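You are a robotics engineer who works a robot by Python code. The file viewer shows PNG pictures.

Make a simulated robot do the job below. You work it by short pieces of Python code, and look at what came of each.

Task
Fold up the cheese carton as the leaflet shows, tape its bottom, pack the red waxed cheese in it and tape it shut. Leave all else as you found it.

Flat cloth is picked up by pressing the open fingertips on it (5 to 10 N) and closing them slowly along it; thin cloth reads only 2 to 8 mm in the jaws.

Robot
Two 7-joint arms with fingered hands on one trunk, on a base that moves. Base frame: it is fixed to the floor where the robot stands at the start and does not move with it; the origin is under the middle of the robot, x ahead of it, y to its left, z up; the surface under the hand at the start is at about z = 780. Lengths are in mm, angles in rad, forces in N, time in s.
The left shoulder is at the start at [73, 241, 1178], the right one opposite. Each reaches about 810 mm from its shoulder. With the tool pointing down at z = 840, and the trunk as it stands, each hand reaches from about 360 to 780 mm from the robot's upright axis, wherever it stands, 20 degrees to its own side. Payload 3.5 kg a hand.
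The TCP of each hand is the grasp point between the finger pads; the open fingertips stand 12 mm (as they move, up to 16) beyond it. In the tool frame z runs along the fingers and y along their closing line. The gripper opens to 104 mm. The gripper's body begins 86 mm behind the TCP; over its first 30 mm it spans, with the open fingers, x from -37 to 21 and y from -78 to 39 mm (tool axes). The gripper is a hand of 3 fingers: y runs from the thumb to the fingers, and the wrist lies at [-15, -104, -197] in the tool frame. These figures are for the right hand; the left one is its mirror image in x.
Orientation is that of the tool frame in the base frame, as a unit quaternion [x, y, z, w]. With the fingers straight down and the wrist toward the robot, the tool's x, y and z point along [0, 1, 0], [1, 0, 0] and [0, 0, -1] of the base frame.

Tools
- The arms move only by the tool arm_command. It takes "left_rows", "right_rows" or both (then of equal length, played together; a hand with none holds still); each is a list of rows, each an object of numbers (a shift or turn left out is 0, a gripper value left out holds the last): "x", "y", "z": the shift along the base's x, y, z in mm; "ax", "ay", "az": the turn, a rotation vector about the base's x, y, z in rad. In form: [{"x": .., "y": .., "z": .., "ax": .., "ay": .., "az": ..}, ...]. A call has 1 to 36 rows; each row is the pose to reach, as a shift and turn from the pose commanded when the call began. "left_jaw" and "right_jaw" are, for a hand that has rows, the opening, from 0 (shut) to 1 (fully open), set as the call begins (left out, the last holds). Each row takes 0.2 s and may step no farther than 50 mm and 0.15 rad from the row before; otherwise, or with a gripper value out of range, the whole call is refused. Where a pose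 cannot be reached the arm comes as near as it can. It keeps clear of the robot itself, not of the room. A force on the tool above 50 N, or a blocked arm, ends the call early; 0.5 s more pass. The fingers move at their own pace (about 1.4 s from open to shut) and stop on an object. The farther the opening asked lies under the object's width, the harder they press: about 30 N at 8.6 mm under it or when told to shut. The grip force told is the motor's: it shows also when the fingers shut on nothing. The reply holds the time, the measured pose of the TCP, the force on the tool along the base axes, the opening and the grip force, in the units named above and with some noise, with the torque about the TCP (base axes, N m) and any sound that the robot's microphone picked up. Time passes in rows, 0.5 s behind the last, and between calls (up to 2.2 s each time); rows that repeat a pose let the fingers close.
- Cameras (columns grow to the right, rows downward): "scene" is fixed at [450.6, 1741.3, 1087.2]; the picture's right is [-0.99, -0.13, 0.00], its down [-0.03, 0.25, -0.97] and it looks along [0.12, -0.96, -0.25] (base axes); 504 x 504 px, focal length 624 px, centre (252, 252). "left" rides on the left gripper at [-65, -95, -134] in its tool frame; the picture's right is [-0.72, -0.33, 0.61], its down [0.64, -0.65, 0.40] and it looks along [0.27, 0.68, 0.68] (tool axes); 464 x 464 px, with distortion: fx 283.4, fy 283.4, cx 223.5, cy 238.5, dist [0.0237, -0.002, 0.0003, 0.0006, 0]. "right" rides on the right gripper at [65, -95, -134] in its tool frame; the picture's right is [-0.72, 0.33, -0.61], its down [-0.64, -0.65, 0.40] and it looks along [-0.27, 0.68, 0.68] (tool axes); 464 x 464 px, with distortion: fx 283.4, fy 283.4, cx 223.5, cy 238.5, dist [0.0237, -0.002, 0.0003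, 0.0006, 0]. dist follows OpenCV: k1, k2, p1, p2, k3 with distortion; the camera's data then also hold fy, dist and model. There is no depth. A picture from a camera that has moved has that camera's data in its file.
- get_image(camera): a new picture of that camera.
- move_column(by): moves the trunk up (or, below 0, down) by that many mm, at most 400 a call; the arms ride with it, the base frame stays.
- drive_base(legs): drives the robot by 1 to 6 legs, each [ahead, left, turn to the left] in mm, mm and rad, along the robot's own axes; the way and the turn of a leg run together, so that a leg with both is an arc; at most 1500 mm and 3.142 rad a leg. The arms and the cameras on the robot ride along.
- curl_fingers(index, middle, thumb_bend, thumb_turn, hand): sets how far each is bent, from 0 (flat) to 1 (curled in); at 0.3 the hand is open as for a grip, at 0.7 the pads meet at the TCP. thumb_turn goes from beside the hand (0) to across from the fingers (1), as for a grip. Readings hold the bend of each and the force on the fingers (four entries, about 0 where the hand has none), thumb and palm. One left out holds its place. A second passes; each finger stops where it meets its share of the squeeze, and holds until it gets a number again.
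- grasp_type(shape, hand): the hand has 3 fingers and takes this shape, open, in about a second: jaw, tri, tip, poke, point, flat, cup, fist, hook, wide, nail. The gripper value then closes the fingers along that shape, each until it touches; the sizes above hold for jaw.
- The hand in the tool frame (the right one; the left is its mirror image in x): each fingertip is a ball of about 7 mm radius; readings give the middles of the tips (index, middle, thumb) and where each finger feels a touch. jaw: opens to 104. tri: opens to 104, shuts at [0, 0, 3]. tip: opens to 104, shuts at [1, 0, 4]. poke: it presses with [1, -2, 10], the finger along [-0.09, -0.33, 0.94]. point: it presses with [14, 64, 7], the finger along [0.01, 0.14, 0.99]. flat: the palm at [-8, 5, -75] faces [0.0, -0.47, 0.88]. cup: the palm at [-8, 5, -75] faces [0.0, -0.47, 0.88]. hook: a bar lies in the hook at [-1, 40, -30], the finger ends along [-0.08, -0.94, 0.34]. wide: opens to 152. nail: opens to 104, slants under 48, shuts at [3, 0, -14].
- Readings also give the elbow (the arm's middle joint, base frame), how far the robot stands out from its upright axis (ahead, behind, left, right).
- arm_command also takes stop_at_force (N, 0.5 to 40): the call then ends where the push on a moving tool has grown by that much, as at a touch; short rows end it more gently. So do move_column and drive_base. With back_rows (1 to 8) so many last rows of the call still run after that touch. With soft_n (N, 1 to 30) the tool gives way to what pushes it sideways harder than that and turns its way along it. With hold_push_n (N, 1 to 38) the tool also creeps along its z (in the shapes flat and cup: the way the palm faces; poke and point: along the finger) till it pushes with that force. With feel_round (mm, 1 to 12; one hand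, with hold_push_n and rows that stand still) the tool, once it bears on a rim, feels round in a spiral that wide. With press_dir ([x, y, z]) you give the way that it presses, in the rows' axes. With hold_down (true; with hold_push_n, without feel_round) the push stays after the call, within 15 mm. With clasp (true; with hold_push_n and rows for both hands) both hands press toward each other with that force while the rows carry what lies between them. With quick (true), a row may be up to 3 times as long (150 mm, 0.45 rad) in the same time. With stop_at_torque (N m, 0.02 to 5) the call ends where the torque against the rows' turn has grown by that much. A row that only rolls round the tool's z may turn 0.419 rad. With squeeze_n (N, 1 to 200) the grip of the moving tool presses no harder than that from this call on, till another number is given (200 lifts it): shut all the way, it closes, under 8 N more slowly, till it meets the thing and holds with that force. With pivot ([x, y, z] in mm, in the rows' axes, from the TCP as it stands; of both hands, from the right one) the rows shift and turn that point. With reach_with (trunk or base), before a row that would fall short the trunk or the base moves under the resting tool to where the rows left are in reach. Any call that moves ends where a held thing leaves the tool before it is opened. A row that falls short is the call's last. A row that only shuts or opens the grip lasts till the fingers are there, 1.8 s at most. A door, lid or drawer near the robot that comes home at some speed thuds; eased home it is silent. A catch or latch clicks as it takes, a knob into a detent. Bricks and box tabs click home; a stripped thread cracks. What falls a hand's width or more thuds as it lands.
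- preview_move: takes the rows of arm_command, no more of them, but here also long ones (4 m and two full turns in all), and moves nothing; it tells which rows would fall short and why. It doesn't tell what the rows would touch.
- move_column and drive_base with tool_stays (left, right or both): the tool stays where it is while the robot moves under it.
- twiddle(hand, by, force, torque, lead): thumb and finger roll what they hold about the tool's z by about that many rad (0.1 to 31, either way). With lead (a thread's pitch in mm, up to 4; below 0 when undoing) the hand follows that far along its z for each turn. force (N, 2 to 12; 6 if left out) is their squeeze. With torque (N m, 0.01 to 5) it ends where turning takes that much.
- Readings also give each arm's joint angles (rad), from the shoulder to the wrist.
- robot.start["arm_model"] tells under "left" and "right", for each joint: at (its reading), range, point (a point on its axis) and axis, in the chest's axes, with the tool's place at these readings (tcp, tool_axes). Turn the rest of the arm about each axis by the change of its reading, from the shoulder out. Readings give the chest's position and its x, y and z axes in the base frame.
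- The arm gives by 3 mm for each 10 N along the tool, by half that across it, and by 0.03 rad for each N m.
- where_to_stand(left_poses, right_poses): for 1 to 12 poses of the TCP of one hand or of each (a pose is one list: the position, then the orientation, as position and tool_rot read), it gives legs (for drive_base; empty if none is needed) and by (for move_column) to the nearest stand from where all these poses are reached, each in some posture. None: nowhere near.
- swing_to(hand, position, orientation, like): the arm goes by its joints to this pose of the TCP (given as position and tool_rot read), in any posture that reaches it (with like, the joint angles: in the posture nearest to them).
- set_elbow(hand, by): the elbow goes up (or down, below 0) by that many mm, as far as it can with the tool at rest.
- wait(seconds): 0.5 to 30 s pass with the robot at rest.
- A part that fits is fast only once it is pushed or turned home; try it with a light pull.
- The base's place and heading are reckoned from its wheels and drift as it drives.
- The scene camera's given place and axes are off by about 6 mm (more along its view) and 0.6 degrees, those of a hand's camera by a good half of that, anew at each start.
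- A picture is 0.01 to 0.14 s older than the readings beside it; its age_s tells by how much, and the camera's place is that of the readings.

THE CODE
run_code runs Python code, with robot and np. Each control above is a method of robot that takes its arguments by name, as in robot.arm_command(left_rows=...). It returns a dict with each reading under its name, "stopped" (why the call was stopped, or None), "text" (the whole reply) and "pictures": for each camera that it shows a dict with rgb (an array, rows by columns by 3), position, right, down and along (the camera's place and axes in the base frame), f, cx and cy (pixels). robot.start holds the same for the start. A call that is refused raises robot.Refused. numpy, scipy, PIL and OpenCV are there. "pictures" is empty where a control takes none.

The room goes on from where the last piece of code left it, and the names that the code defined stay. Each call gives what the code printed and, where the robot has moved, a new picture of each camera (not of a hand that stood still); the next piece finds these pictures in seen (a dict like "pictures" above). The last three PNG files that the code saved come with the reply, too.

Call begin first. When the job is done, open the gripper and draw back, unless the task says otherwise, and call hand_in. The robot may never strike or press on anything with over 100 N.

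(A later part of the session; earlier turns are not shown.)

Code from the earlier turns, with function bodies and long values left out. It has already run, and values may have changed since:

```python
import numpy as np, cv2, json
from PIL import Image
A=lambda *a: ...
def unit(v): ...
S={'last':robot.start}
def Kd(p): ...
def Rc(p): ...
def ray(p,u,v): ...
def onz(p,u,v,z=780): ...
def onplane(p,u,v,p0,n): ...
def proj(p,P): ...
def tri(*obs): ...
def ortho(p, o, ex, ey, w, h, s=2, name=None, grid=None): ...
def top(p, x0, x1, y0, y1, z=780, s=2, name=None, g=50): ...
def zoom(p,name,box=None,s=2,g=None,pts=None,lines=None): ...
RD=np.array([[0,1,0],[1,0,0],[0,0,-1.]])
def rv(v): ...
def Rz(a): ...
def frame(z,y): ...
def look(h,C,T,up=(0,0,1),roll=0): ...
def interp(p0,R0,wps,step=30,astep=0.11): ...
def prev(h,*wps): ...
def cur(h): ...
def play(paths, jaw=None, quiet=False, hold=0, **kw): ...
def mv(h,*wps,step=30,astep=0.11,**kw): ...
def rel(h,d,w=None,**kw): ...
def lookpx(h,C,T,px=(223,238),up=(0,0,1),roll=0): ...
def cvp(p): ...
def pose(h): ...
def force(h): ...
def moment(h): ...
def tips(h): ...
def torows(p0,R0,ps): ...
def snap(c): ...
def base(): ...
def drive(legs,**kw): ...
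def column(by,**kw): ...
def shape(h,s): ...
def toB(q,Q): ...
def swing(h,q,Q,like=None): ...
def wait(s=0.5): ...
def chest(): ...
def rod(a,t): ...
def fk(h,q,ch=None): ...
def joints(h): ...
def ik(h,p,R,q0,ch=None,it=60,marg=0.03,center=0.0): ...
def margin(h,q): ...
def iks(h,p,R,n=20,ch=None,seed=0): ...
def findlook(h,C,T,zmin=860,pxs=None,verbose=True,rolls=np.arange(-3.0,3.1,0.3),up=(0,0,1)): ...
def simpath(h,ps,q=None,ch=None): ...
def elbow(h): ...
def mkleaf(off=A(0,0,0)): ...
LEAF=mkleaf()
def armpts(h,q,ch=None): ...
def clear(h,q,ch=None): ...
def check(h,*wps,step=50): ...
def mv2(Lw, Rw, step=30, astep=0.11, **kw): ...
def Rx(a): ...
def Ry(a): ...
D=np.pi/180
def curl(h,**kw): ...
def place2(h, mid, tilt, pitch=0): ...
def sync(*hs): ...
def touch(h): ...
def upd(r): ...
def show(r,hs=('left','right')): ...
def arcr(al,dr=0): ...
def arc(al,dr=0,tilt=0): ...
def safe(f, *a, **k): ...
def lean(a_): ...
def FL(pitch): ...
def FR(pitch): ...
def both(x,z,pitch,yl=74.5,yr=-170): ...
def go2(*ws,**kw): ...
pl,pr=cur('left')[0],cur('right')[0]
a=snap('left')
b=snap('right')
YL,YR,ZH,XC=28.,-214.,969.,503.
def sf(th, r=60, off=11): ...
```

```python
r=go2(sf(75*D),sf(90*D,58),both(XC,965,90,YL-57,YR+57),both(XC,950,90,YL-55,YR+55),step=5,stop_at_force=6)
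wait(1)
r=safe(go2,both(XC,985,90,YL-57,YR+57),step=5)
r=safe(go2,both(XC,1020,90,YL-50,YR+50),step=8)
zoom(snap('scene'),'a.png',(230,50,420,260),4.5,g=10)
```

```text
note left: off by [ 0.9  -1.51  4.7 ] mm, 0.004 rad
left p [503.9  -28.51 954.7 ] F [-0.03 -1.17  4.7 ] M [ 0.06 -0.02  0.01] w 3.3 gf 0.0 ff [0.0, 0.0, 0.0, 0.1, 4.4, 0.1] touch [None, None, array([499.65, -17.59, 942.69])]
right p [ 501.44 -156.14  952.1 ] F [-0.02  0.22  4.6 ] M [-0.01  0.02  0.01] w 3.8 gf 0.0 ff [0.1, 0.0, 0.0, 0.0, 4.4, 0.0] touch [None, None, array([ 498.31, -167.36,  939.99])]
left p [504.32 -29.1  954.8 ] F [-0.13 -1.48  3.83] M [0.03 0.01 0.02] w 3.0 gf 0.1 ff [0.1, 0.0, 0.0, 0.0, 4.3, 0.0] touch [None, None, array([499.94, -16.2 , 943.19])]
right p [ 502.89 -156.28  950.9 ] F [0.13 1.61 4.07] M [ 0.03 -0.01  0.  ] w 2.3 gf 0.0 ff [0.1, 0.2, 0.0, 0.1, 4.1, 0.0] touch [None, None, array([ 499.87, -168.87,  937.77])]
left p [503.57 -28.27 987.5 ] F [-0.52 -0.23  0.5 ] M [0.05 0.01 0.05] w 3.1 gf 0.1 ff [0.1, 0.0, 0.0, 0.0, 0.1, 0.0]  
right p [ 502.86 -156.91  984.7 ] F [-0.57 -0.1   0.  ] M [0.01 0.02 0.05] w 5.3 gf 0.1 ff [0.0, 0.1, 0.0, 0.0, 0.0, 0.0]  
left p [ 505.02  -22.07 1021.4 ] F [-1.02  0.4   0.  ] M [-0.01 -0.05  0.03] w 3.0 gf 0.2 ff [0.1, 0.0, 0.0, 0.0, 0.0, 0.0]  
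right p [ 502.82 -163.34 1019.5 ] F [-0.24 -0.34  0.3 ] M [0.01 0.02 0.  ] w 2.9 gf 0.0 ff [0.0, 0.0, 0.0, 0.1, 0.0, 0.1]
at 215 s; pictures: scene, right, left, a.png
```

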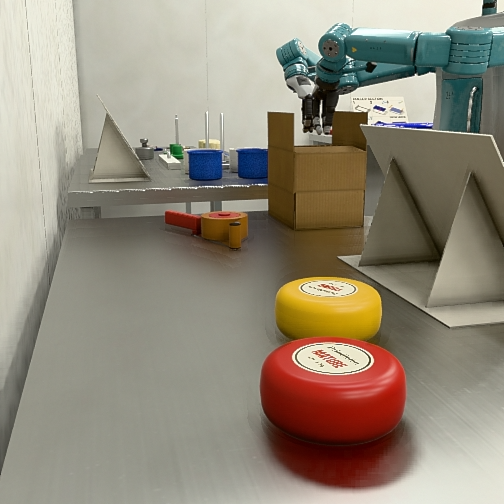

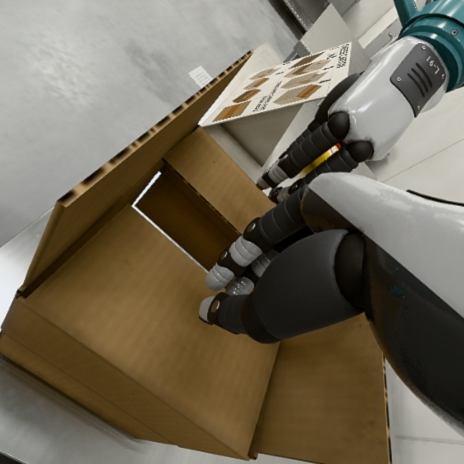

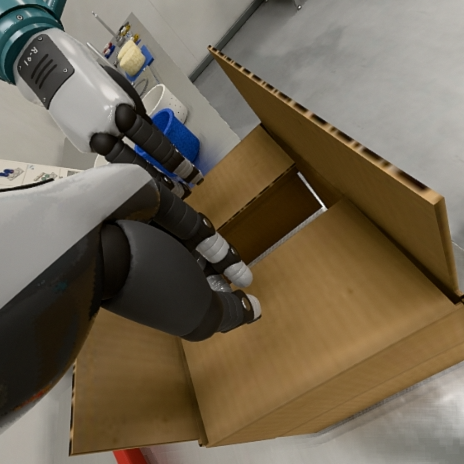

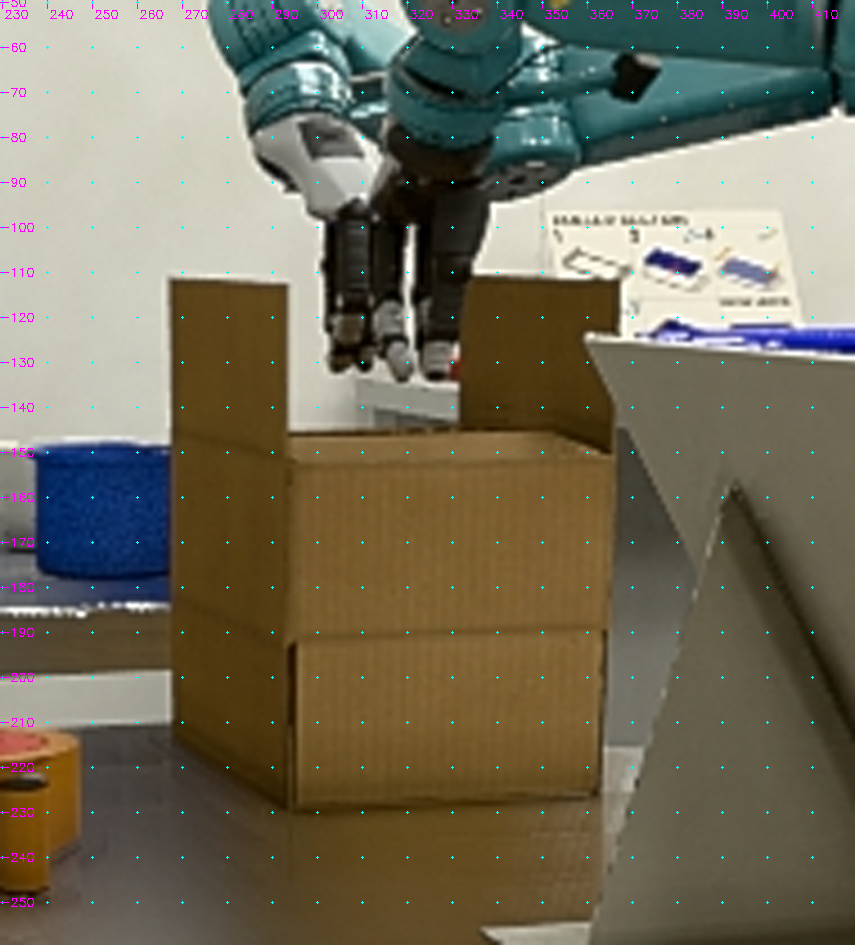

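```python
def prev2(*ws):
    a={}
    for k,h in enumerate(('left','right')):
        p0,R0=pose(h); a[h+'_rows']=torows(p0,R0,[(A(w[k][0]),w[k][1]) for w in ws])
    r=robot.preview_move(**a); print([t for t in r['text'].split('\n') if 'fingertips' not in t]); return r
XN,XF,ZL,YC=413.,592.,971.,-93.
def lf(th,r=62,off=9,dy=28,up=0,out=0):
    d=r*np.sin(th)-off*np.cos(th)-out; z=ZL+r*np.cos(th)+off*np.sin(th)+5+up
    return (A(XF-d+3*np.cos(th),YC+dy,z),Rz(4*D*np.cos(th))@FL(90*D)),(A(XN+d-5*np.cos(th),YC-dy,z),Rz(7*D*np.cos(th))@FR(90*D))
W1=[((A(503,0,1100),FL(90*D)),(A(503,-186,1100),FR(90*D))),lf(0,up=60,out=15),lf(0,out=15),lf(0),lf(20*D),lf(40*D),lf(60*D,60,dy=40),lf(75*D,58,dy=55),lf(88*D,58,dy=65)]
for w in W1: print(w[0][0],w[1][0])
prev2(*W1)
t=A(S['last']['left_fingertips']); 
for w in (lf(0),):
    print(w[0][1]@A([[-6,44,3],[11,44,3],[0,-44,3]]).T); print(w[1][1]@A([[6,44,3],[-11,44,3],[0,-44,3]]).T)
```

```text
[ 503.    0. 1100.] [ 503. -186. 1100.]
[ 619.  -65. 1098.] [ 384. -121. 1098.]
[ 619.  -65. 1038.] [ 384. -121. 1038.]
[ 604.  -65. 1038.] [ 399. -121. 1038.]
[ 582.07  -65.   1037.34] [ 421.05 -121.   1037.34]
[ 561.34  -65.   1029.28] [ 442.13 -121.   1029.28]
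[ 546.04  -53.   1013.79] [ 457.96 -133.   1013.79]
[539.08 -38.   999.7 ] [ 465.4 -148.   999.7]
[534.45 -28.   987.02] [ 470.48 -158.    987.02]
['left hand would fall short: row 2, 3, 4 (row 2: the arm is stretched; short by 41.0 mm and 0.017 rad; another posture of the arm reaches the last pose; with reach_with the robot looks for a place from which the rows are in reach)']
[[ -2.92  14.04  -3.07]
 [-44.31 -43.13  43.89]
 [ -3.    -3.    -3.  ]]
[[-11.32   5.56   5.36]
 [ 42.94  45.01 -43.67]
 [ -3.    -3.    -3.  ]]
at 215 s; pictures: scene
```

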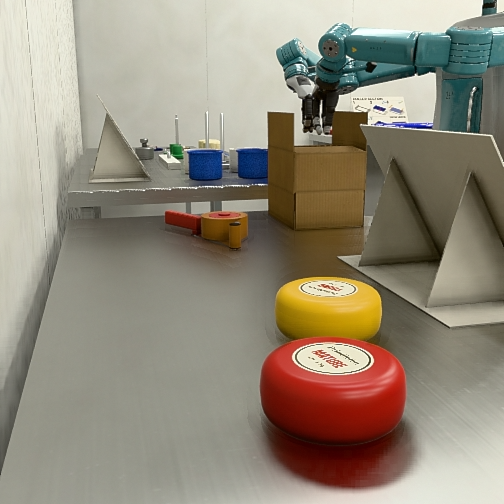

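```python
sync(); go2(both(470,1110,85,40,-226),jaw=0.7,quiet=True)
drive([[70,0,0]])
a=snap('left'); b=snap('right')
Image.fromarray(np.vstack([top(a,385,625,-250,60,z=1060,s=2.2,g=20),top(b,385,625,-250,60,z=1060,s=2.2,g=20)])).save('a.png')
r=prev2(*W1)
```

```text
left p [ 538.39   40.9  1108.4 ] F [ 1.19 -0.25 -0.7 ] M [-0.02 -0.    0.01] w 72.0 gf 0.1 ff [0.0, 0.0, 0.0, 0.0, 0.0, 0.0]  
right p [ 539.69 -225.38 1109.2 ] F [ 0.39 -0.37  0.5 ] M [-0.01  0.01 -0.01] w 72.5 gf 0.0 ff [0.1, 0.0, 0.0, 0.1, 0.1, 0.0]  
base [  30.27 -100.15    0.01]
['every row is in reach']
at 218 s; pictures: scene, right, left, a.png
```

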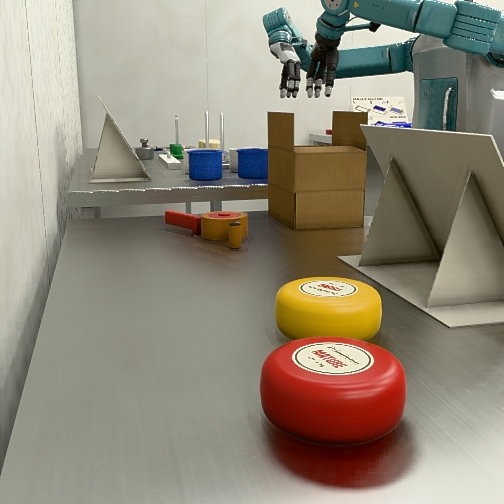

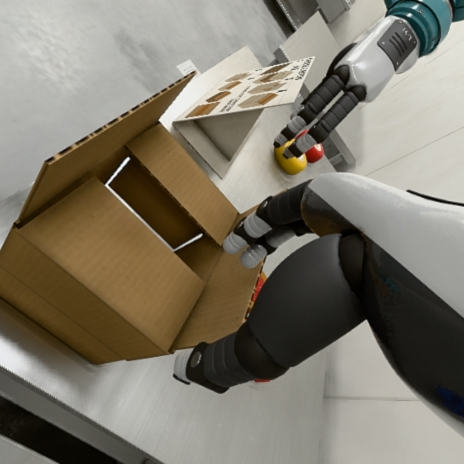

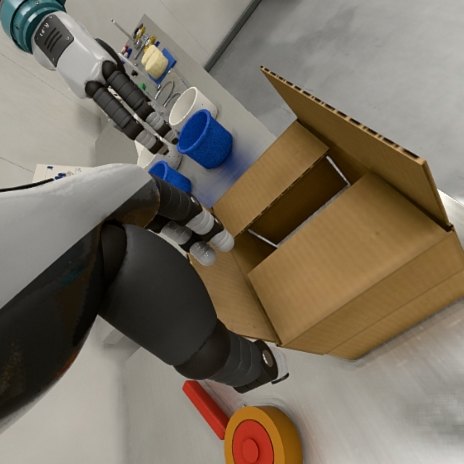

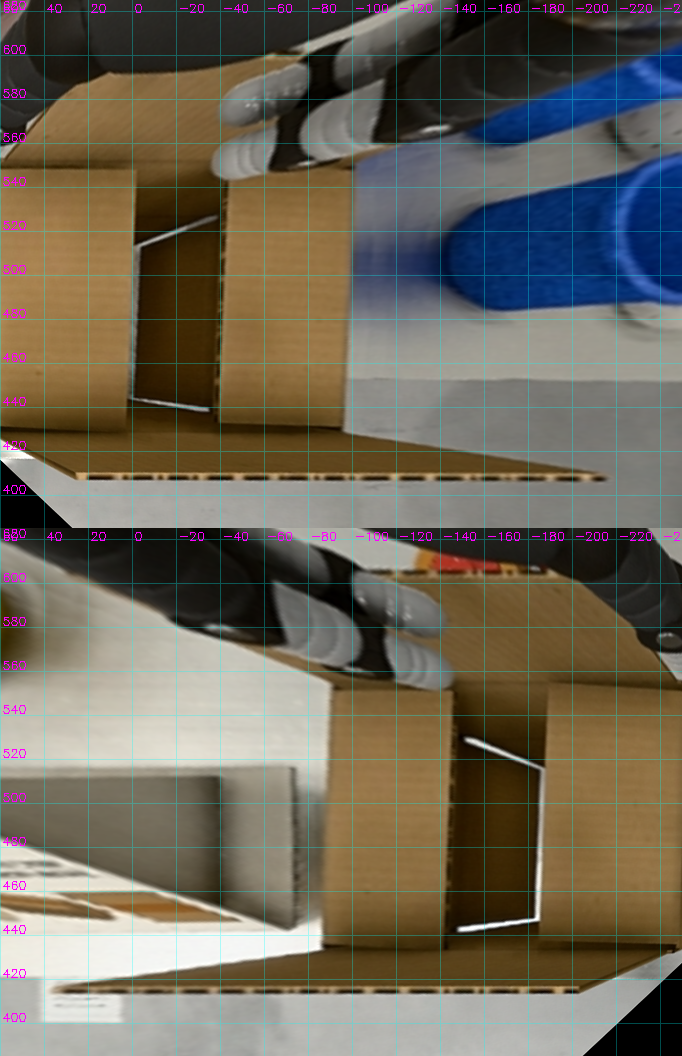

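```python
XN,XF=417.,596.
sync()
go2(((A(625,10,1105),FL(88*D)),(A(400,-200,1105),FR(88*D))),lf(0,up=62,out=20),quiet=True)
go2(lf(0,out=20),step=10,stop_at_force=3,quiet=True)
r=go2(lf(0),lf(20*D),lf(40*D),lf(60*D,60,dy=36),step=6,stop_at_force=9)
zoom(snap('scene'),'a.png',(230,50,420,260),4.5,g=10)
```

```text
note right: off by [-1.49  1.83  4.01] mm, 0.017 rad
left p [ 550.44  -56.43 1017.5 ] F [ 3.45 -1.34  3.9 ] M [-0.09  0.    0.12] w 72.4 gf 0.7 ff [3.7, 0.0, 0.1, 0.0, 1.2, 0.0] touch [array([ 544.28, -104.91, 1006.41]), None, array([ 546.26,   -8.46, 1005.02])]
right p [ 460.47 -127.17 1017.8 ] F [-4.77  1.54  3.5 ] M [0.25 0.   0.22] w 72.7 gf 0.0 ff [0.0, 6.0, 0.1, 0.1, 0.0, 0.0] touch [None, array([ 474.3,  -80.1, 1005.6]), None]
at 227 s; pictures: scene, right, left, a.png
```

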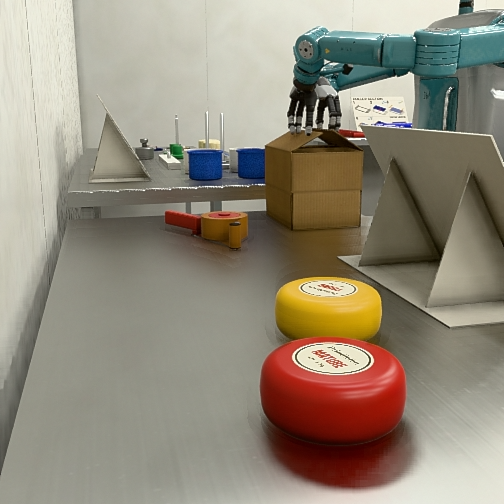

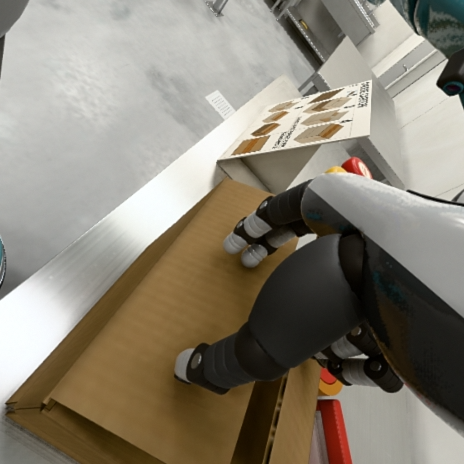

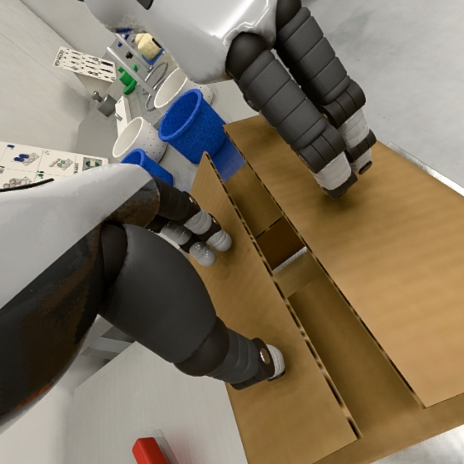

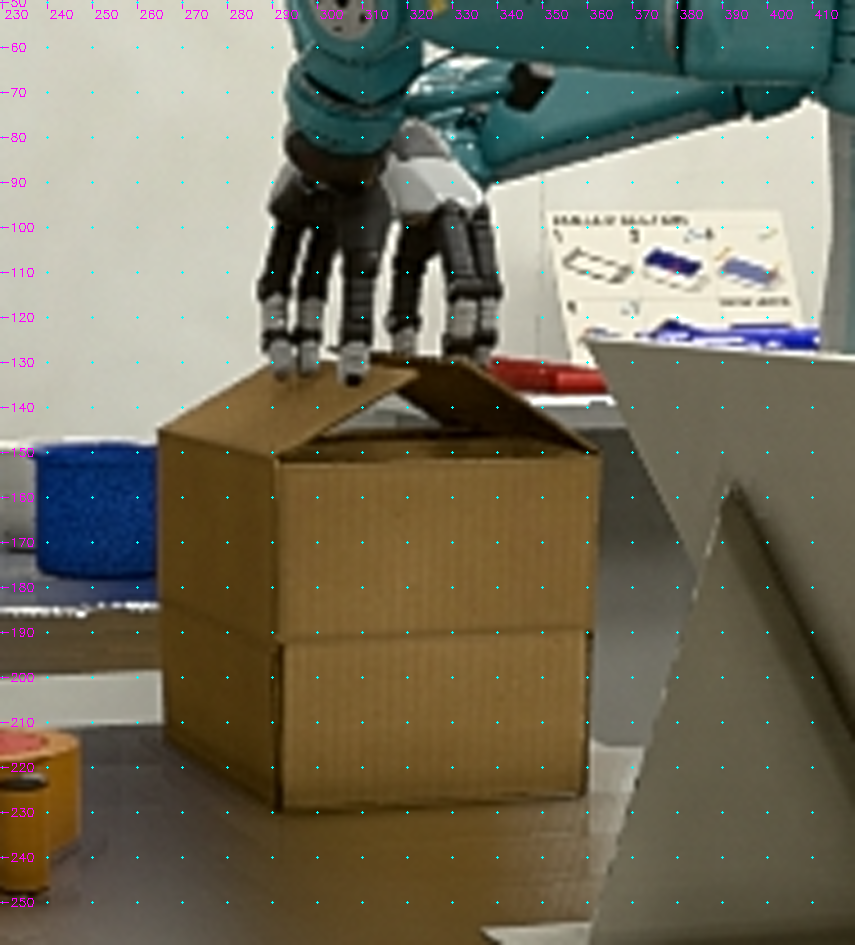

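```python
XN,XF=420.,600.
r=go2(lf(75*D,58,dy=42),lf(86*D,58,dy=46),step=5,stop_at_force=9)
for i in range(3):
    pl,pr=cur('left')[0],cur('right')[0]
    r=mv2([(pl+A(0,0,-3),None)],[(pr+A(0,0,-3),None)],step=1.5,hold=2)
    if max(force('left')[2],force('right')[2])>9: break
zoom(snap('scene'),'a.png',(230,50,420,260),4.5,g=10)
```

```text
note left: off by [-0.68 -1.96  3.48] mm, 0.009 rad
left p [542.3  -48.96 992.5 ] F [ 2.1  -1.78  4.4 ] M [0.04 0.03 0.01] w 72.5 gf 0.6 ff [1.5, 0.1, 0.0, 0.1, 2.7, 0.0] touch [array([533.83, -96.33, 981.89]), None, array([540.22,  -1.03, 981.48])]
right p [ 476.54 -138.27  992.2 ] F [-1.07  0.85  4.6 ] M [ 0.18 -0.03  0.1 ] w 70.9 gf 0.0 ff [0.0, 4.4, 0.1, 0.1, 0.1, 0.1] touch [None, array([492.21, -94.31, 981.08]), None]
  note left: off by [-1.1  -2.76  4.18] mm, 0.005 rad
left p [541.87 -49.76 990.2 ] F [ 0.05 -1.16  3.84] M [ 0.08  0.01 -0.06] w 72.4 gf 0.4 ff [1.0, 0.0, 0.0, 0.0, 2.9, 0.0] touch [array([531.57, -95.99, 979.59]), None, array([539.37,  -1.29, 979.31])]
right p [ 477.53 -139.3   989.3 ] F [-1.26 -0.25  3.72] M [ 0.11 -0.04  0.04] w 71.0 gf 0.1 ff [0.1, 3.4, 0.0, 0.1, 0.0, 0.1] touch [None, array([492.  , -95.56, 977.3 ]), None]
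  note left: off by [-1.51 -1.32  3.98] mm, 0.006 rad
left p [541.47 -48.32 987.  ] F [ 0.6  -1.43  3.82] M [ 0.08  0.   -0.01] w 72.4 gf 0.4 ff [0.0, 1.1, 0.0, 0.0, 2.8, 0.0] touch [None, array([548.49, -91.35, 974.51]), array([537.79,  -0.34, 976.08])]
right p [ 476.   -138.81  986.  ] F [-0.56 -0.47  4.02] M [ 0.17 -0.03  0.03] w 71.3 gf 0.1 ff [0.0, 4.0, 0.0, 0.1, 0.1, 0.0] touch [None, array([488.07, -95.09, 974.  ]), None]
  note left: off by [-1.89 -1.49  5.18] mm, 0.007 rad
  note right: off by [0.12 0.01 5.08] mm, 0.009 rad
left p [541.08 -48.49 985.2 ] F [-0.29 -0.81  6.17] M [ 0.08  0.01 -0.03] w 71.9 gf 0.7 ff [0.0, 2.3, 0.0, 0.0, 4.1, 0.0] touch [None, array([549.9 , -91.84, 973.  ]), array([537.5 ,  -1.84, 973.69])]
right p [ 477.01 -138.99  985.1 ] F [-1.18 -1.37  7.11] M [ 0.26 -0.06  0.03] w 71.1 gf 0.0 ff [0.1, 6.2, 0.0, 0.0, 0.0, 0.1] touch [None, array([485.32, -96.64, 973.65]), None]
at 232 s; pictures: scene, right, left, a.png
```

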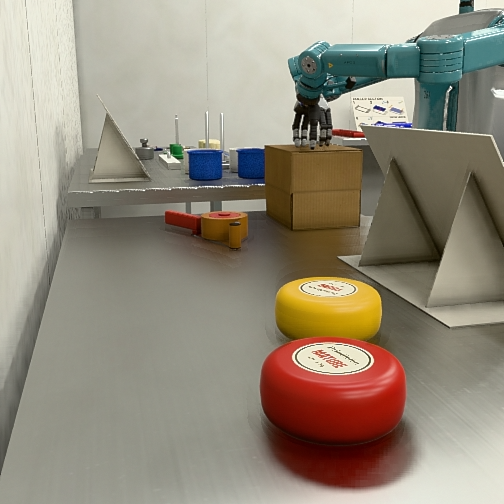

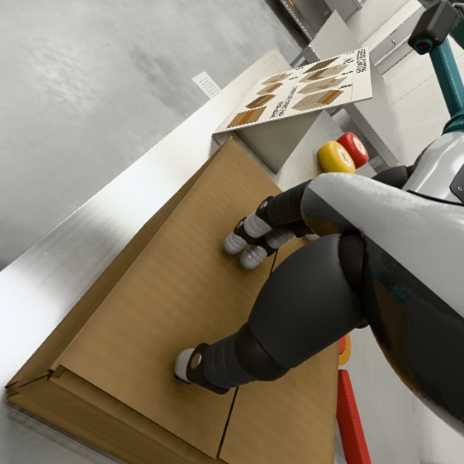

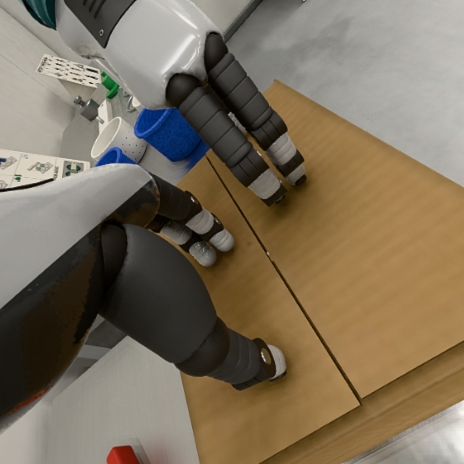

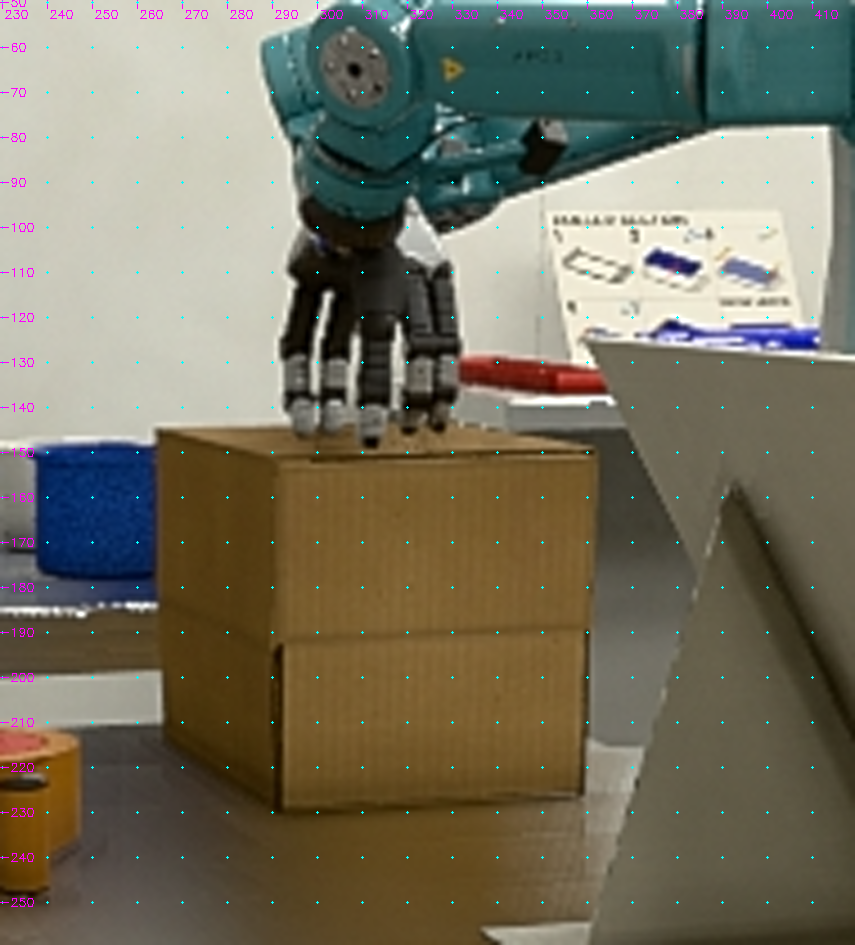

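```python
pl,pr=cur('left')[0],cur('right')[0]
r=mv2([(pl+A(0,0,-1.5),None)],[(pr+A(0,0,-1),None)],step=1,hold=2)
wait(10)
B1=snap('left'); B2=snap('right')
pl,pr=pose('left')[0],pose('right')[0]
r=safe(mv2,[(pl+A(1,0,12),None),(pl+A(8,5,32),None),(pl+A(12,15,50),None)],[(pr+A(-1,0,12),None),(pr+A(-8,-5,32),None),(pr+A(-12,-15,50),None)],step=4)
zoom(snap('scene'),'a.png',(230,50,420,260),4.5,g=10)
Image.fromarray(np.vstack([top(B1,400,625,-250,60,z=973.5,s=2.2,g=20),top(B2,400,625,-250,60,z=973.5,s=2.2,g=20)])).save('b.png')
```

```text
note left: off by [-2.04 -1.32  6.68] mm, 0.007 rad
  note right: off by [ 0.24 -0.25  6.08] mm, 0.008 rad
left p [540.93 -48.32 985.2 ] F [ 0.19 -1.09  9.42] M [0.15 0.01 0.  ] w 71.9 gf 0.9 ff [0.1, 2.7, 0.0, 0.0, 6.5, 0.1] touch [None, array([549.47, -92.18, 973.83]), array([537.07,  -1.58, 973.87])]
right p [ 477.12 -139.25  985.1 ] F [-0.84 -1.76  8.7 ] M [0.01 0.02 0.03] w 72.9 gf 0.0 ff [0.0, 5.1, 0.0, 0.1, 3.8, 0.1] touch [None, array([483.4 , -95.4 , 973.35]), array([ 473.98, -189.49,  973.51])]
left p [540.78 -48.16 985.2 ] F [ 0.22 -1.33  9.1 ] M [ 0.17  0.01 -0.02] w 71.8 gf 0.8 ff [0.0, 2.8, 0.0, 0.0, 6.3, 0.0] touch [None, array([549.93, -91.09, 973.85]), array([538.22,   0.11, 973.86])]
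right p [ 477.25 -138.65  985.1 ] F [-0.19 -0.37  9.63] M [-0.05  0.07  0.03] w 69.1 gf 0.5 ff [4.0, 0.8, 0.0, 0.0, 4.5, 0.0] touch [array([466.62, -94.43, 974.61]), array([483.65, -96.38, 973.48]), array([ 473.49, -186.17,  973.82])]
left p [ 552.51  -33.52 1037.6 ] F [0.66 0.6  0.2 ] M [-0.01 -0.04 -0.03] w 73.9 gf 0.0 ff [0.0, 0.0, 0.0, 0.0, 0.0, 0.0]  
right p [ 465.82 -153.09 1036.8 ] F [-0.34  0.24  0.5 ] M [-0.01  0.04  0.01] w 74.8 gf 0.0 ff [0.0, 0.0, 0.0, 0.0, 0.1, 0.1]
at 247 s; pictures: scene, right, left, a.png, b.png
```

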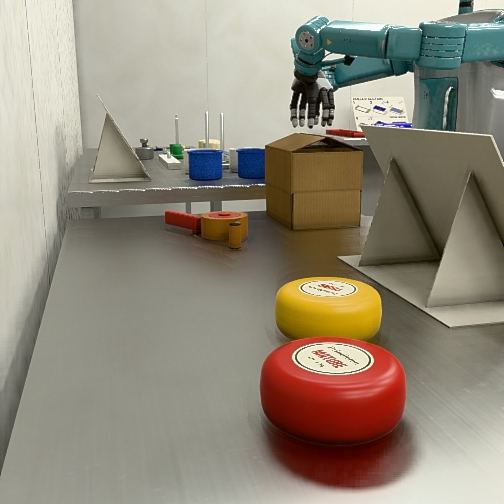

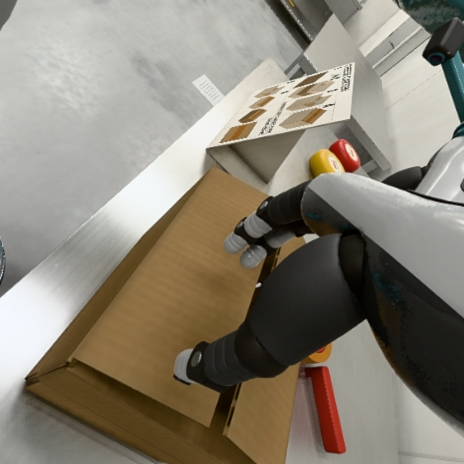

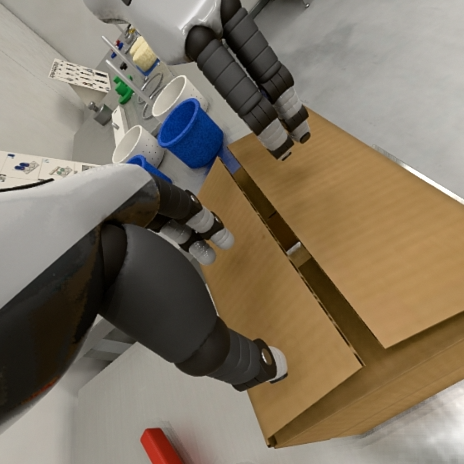

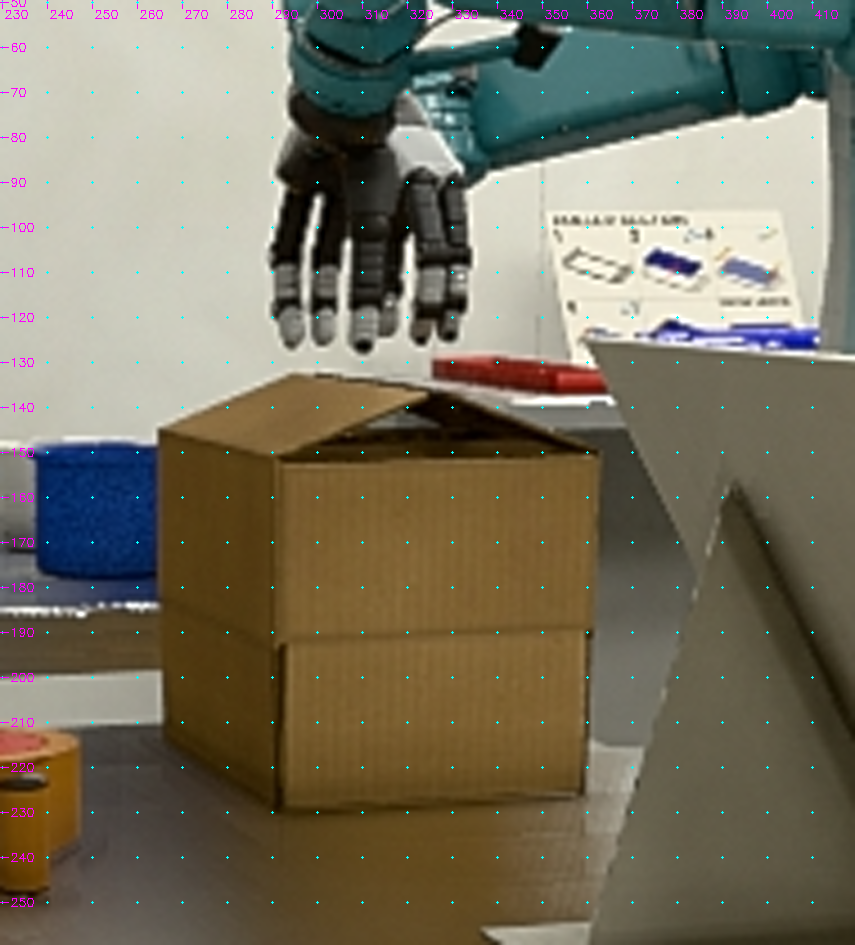

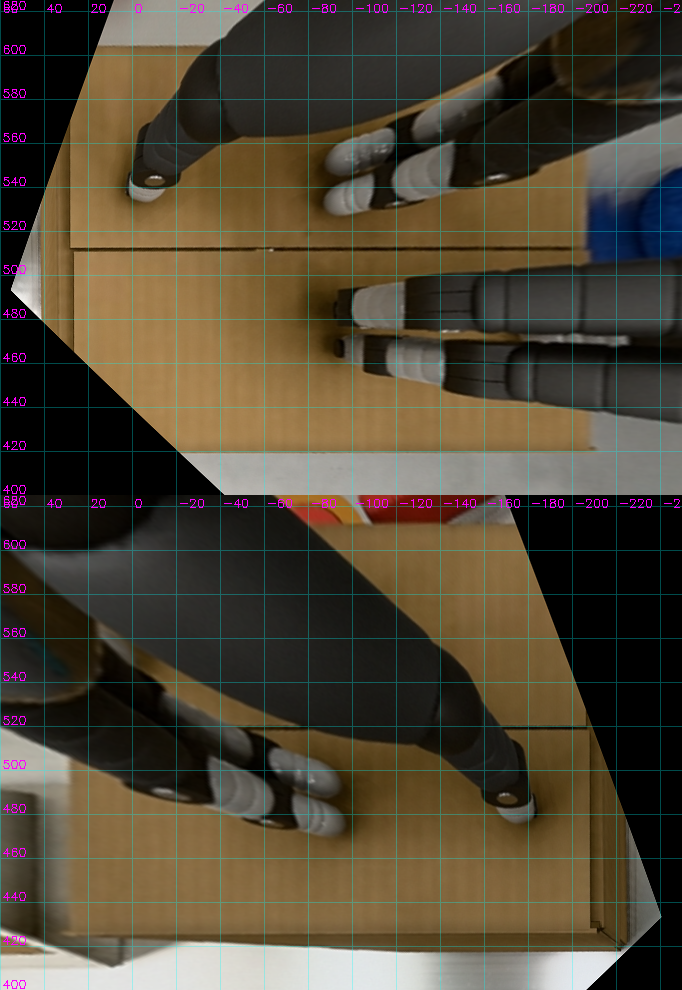

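```python
BOX=dict(x0=420,x1=606,y0=-217,y1=35,z=1012)
def boxd(P):
    lo=A(BOX['x0'],BOX['y0'],780); hi=A(BOX['x1'],BOX['y1'],BOX['z']); return np.linalg.norm(np.maximum(0,np.maximum(lo-P,P-hi)),axis=1)
def clear(h,q,ch=None):
    a=armpts(h,q,ch); d=LEAF.query(a[:,:3])[0]-a[:,3]
    m=(a[:25,0]>352-a[:25,3]); tb=(a[:25,2]-a[:25,3]-780)[m]
    return round(d.min()), round(tb.min()) if len(tb) else 999, round((boxd(a[:25,:3])-a[:25,3]).min())
sync()
go2(((A(560,0,1120),FL(88*D)),(A(460,-200,1120),FR(88*D))),((A(600,120,1190),RD),(A(520,-330,1200),Ry(-10*D)@RD)),jaw=1,quiet=True)
shape('left','wide')
column(-110); drive([[30,0,0]])
print(chest()[0],elbow('left'),clear('left',joints('left')),clear('right',joints('right')))
check('left',(A(740,110,1000),RD),(A(783,62,900),RD),(A(783,62,812),RD))
```

```text
left p [ 598.92  121.2  1187.6 ] F [ 0.27  0.43 -0.3 ] M [ 0.03 -0.    0.03] w 151.0 gf 0.1 ff [0.1, 0.0, 0.0, 0.0, 0.0, 0.0]  
[[-5.3, 81.5, -13.8], [11.3, 82.2, -13.6], [0.2, -83.3, -13.3]]
left p [ 598.7   120.64 1079.5 ] F [ 0.09 -0.04  0.4 ] M [ 0.03  0.02 -0.01] w 152.1 gf 0.1 ff [0.1, 0.0, 0.0, 0.1, 0.0, 0.0]  
right p [ 518.91 -330.09 1089.7 ] F [-0.38 -0.71  0.1 ] M [-0.01 -0.05 -0.02] w 98.3 gf 0.0 ff [0.0, 0.1, 0.0, 0.0, 0.0, 0.0]  
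chest [132.4, -53.3, 1117.4] [-212.0, 542.0]
left p [ 628.69  120.2  1080.  ] F [0.46 0.36 1.3 ] M [ 0.03 -0.01  0.02] w 152.1 gf 0.0 ff [0.0, 0.1, 0.0, 0.0, 0.0, 0.1]  
right p [ 547.59 -331.41 1088.6 ] F [-0.12 -0.6  -0.7 ] M [ 0.04 -0.01 -0.01] w 98.3 gf 0.1 ff [0.0, 0.0, 0.0, 0.0, 0.1, 0.0]  
base [ 55.71 -97.95  -0.  ]
[ 131.54  -98.66 1117.1 ] [ 400.22  319.8  1109.4 ] (108, 270, 122) (581, 247, 145)
left maxerr 0.0 0.0 margin 0.35 clear leaf/table [74 64 14] q [ 1.48  0.33 -1.32  0.96  0.83 -1.01  0.73] elbow [ 434.34  211.96 1031.  ]
    every row is in reach
at 256 s; pictures: scene, right, left
```

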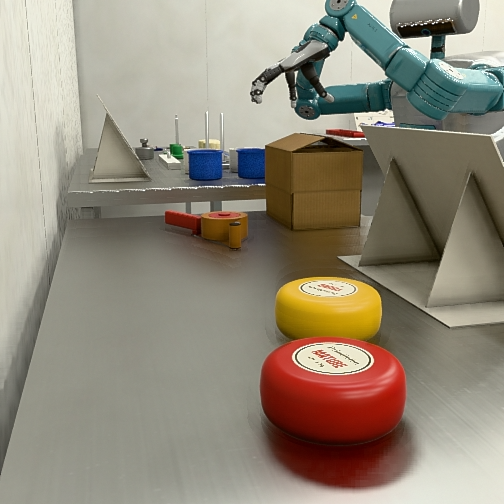

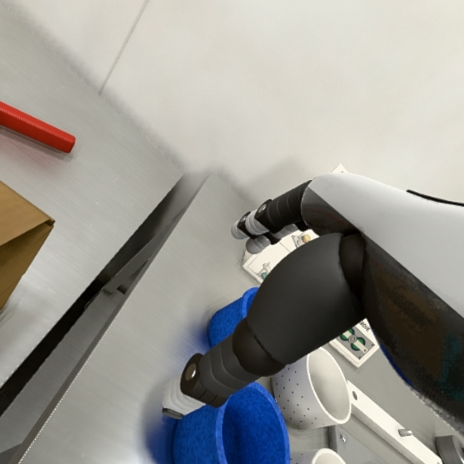

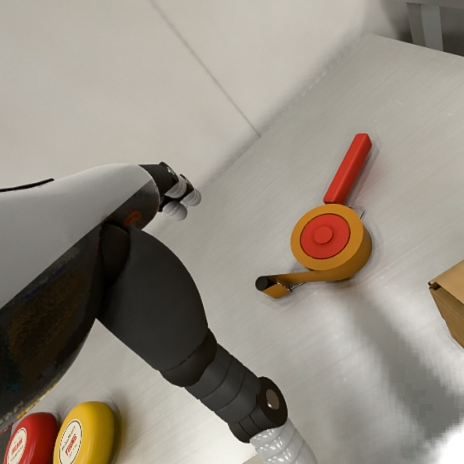

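```python
V1=snap('left')
mv('left',(A(740,130,1000),RD),quiet=True); print(clear('left',joints('left'))); V2=snap('left')
mv('left',(A(800,120,930),RD),quiet=True); print(clear('left',joints('left'))); V3=snap('left')
for i,v in enumerate((V1,V2,V3)): top(v,700,960,-130,220,z=834,s=3,name=f'v{i}.png',g=20)
```

```text
(62, 241, 100)
(63, 181, 84)
at 258 s; pictures: scene, left, v0.png, v1.png, v2.png
```

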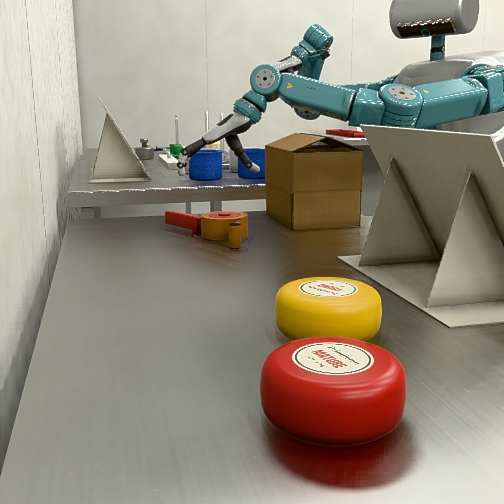

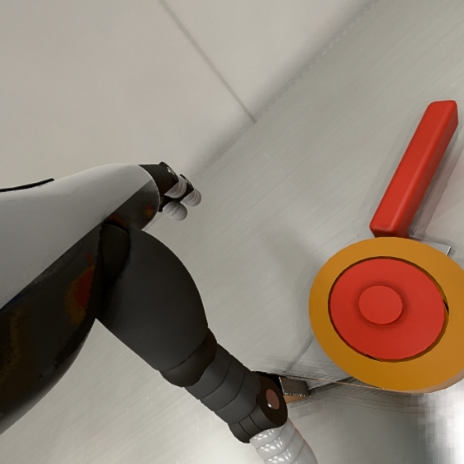

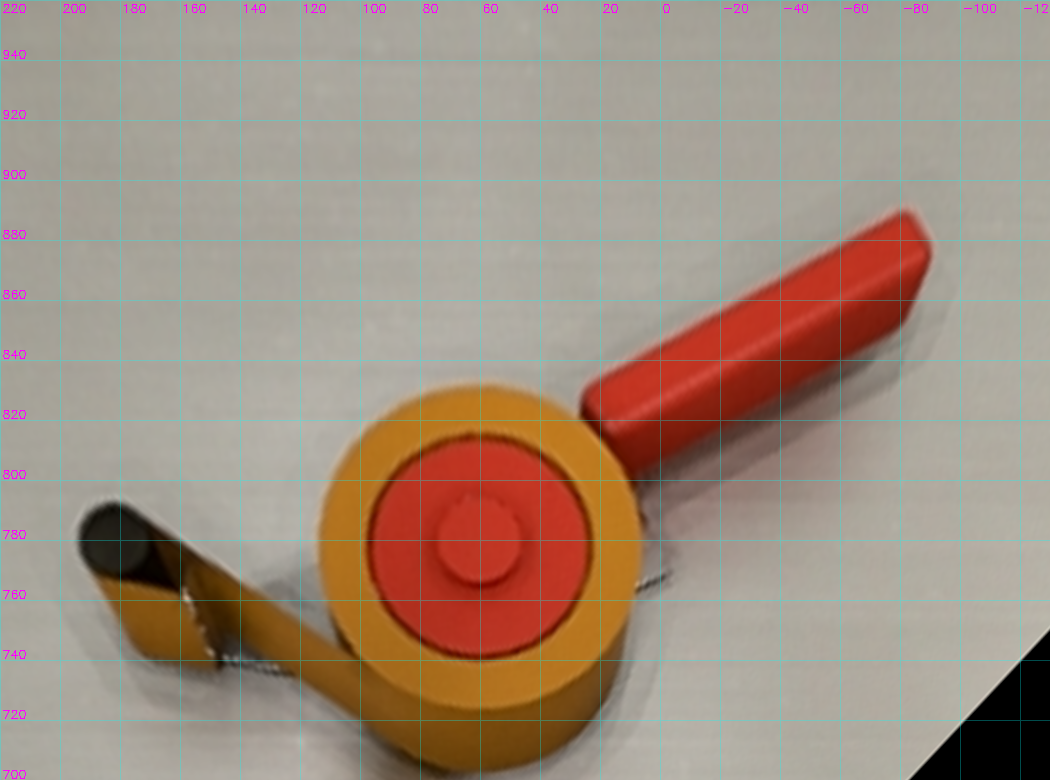

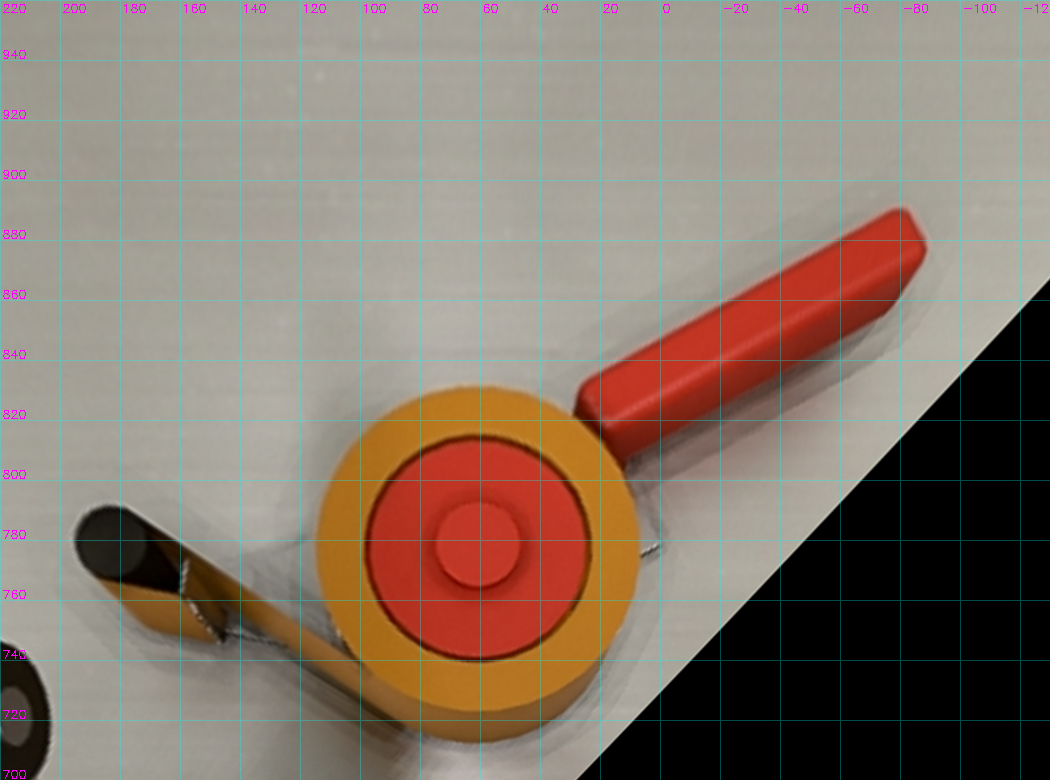

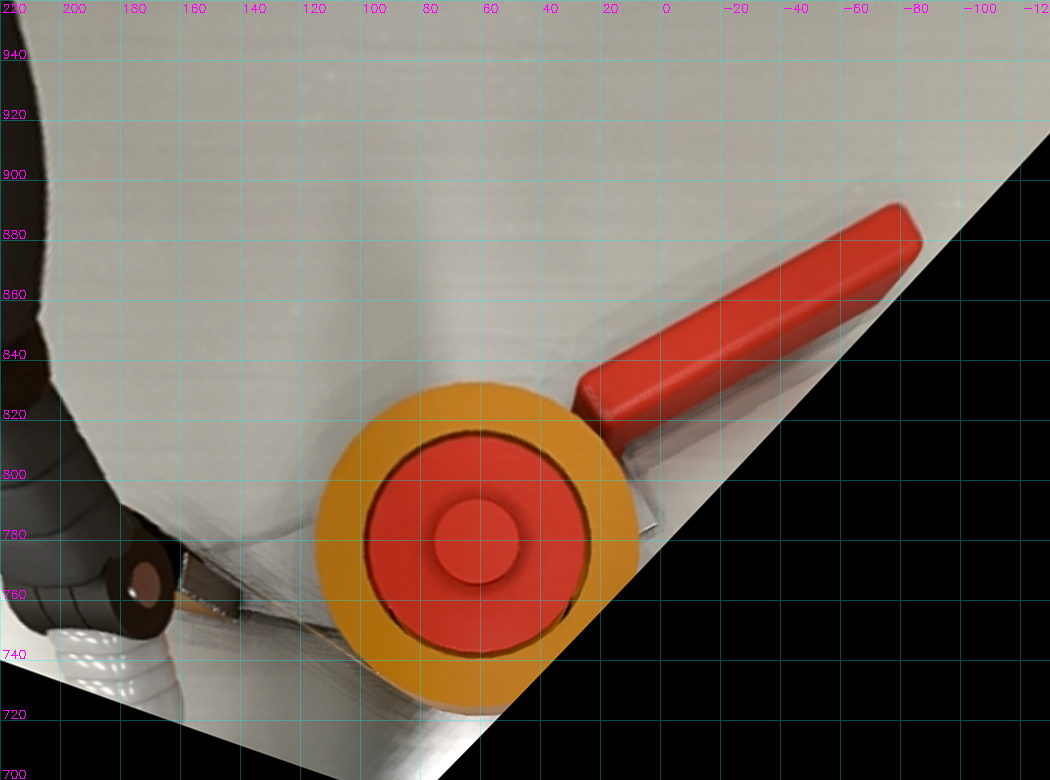

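```python
GHOME=dict(roll=A(778.5,61,809),roller=A(780,182.5,809))
sync(); mv('left',(A(778.5,62,880),RD),quiet=True); print(clear('left',joints('left')))
sync(); r=mv('left',(A(778.5,61,813),RD),step=8,stop_at_force=3); print(clear('left',joints('left')))
if not r['stopped']:
    r=play({'left':[cur('left')]},jaw=0,hold=6,squeeze_n=200); print(S['last']['left_fingertips'])
```

```text
(75, 130, 31)
left p [779.82  60.49 814.9 ] F [-0.4  -0.49 -0.9 ] M [0.02 0.05 0.02] w 152.1 gf 0.1 ff [0.0, 0.0, 0.0, 0.0, 0.1, 0.0]  
(76, 67, 12)
  note left: off by [-0.65 -0.07  4.2 ] mm, 0.007 rad
left p [777.85  60.93 817.2 ] F [ 0.63 -0.13  1.67] M [-0.02 -0.1  -0.04] w 105.6 gf 30.3 ff [35.0, 10.1, 0.0, 0.1, 50.2, 0.1] touch [array([824.15,  55.19, 835.15]), array([823.75,  72.24, 813.72]), array([719.45,  59.72, 833.6 ])]
[[-5.5, 59.1, 3.4], [11.1, 49.8, 4.2], [-0.8, -64.0, -0.2]]
at 265 s; pictures: scene, left
```

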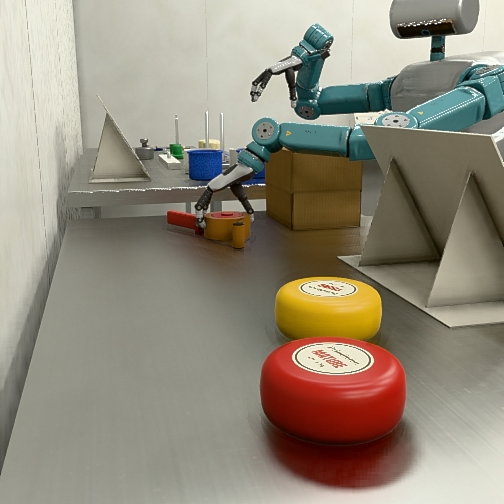

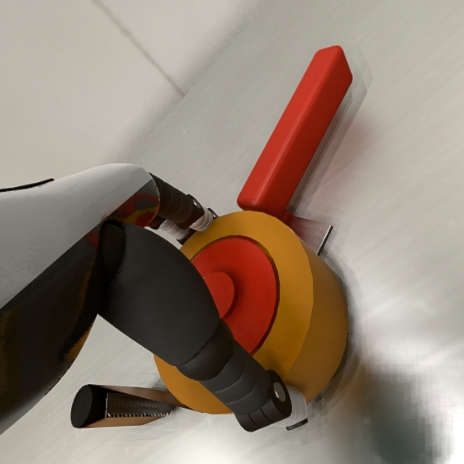

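```python
r=play({'left':[cur('left')]},jaw=0.9,hold=4,quiet=True); sync()
mv('left',(A(775,62,828),RD),step=5,quiet=True)
r=play({'left':[cur('left')]},jaw=0,hold=6); print(S['last']['left_fingertips'])
```

```text
left p [775.7   60.38 828.3 ] F [-0.18 -0.27  2.23] M [ 0.03  0.31 -0.01] w 99.5 gf 30.1 ff [19.6, 9.7, 0.0, 0.0, 32.0, 0.0] touch [array([824.26,  53.78, 834.21]), array([824.88,  71.1 , 823.54]), array([719.76,  60.98, 832.88])]
[[-6.2, 55.6, 3.2], [12.7, 52.8, 3.5], [0.2, -63.1, -0.1]]
at 272 s; pictures: scene, left
```

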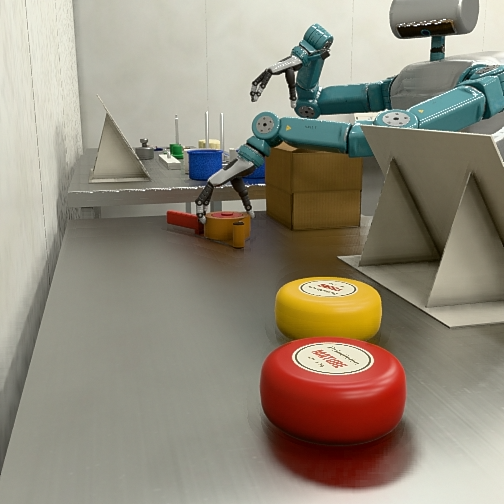

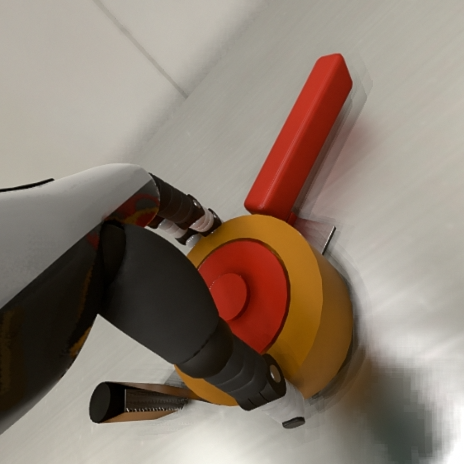

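```python
r=rel('left',[0,0,12],step=2,hold=4); print(S['last']['left_fingertips'])
zoom(snap('scene'),'a.png',(150,160,290,260),7)
```

```text
left p [775.94  61.25 838.2 ] F [ 0.11  0.28 -4.05] M [-0.    0.05  0.01] w 99.4 gf 29.7 ff [19.4, 10.8, 0.0, 0.0, 29.6, 0.0] touch [array([824.99,  55.45, 844.26]), array([824.68,  72.18, 833.1 ]), array([720.06,  61.52, 842.07])]
[[-7.2, 55.9, 3.9], [11.1, 53.0, 3.7], [0.2, -62.1, 0.3]]
at 275 s; pictures: scene, left, a.png
```

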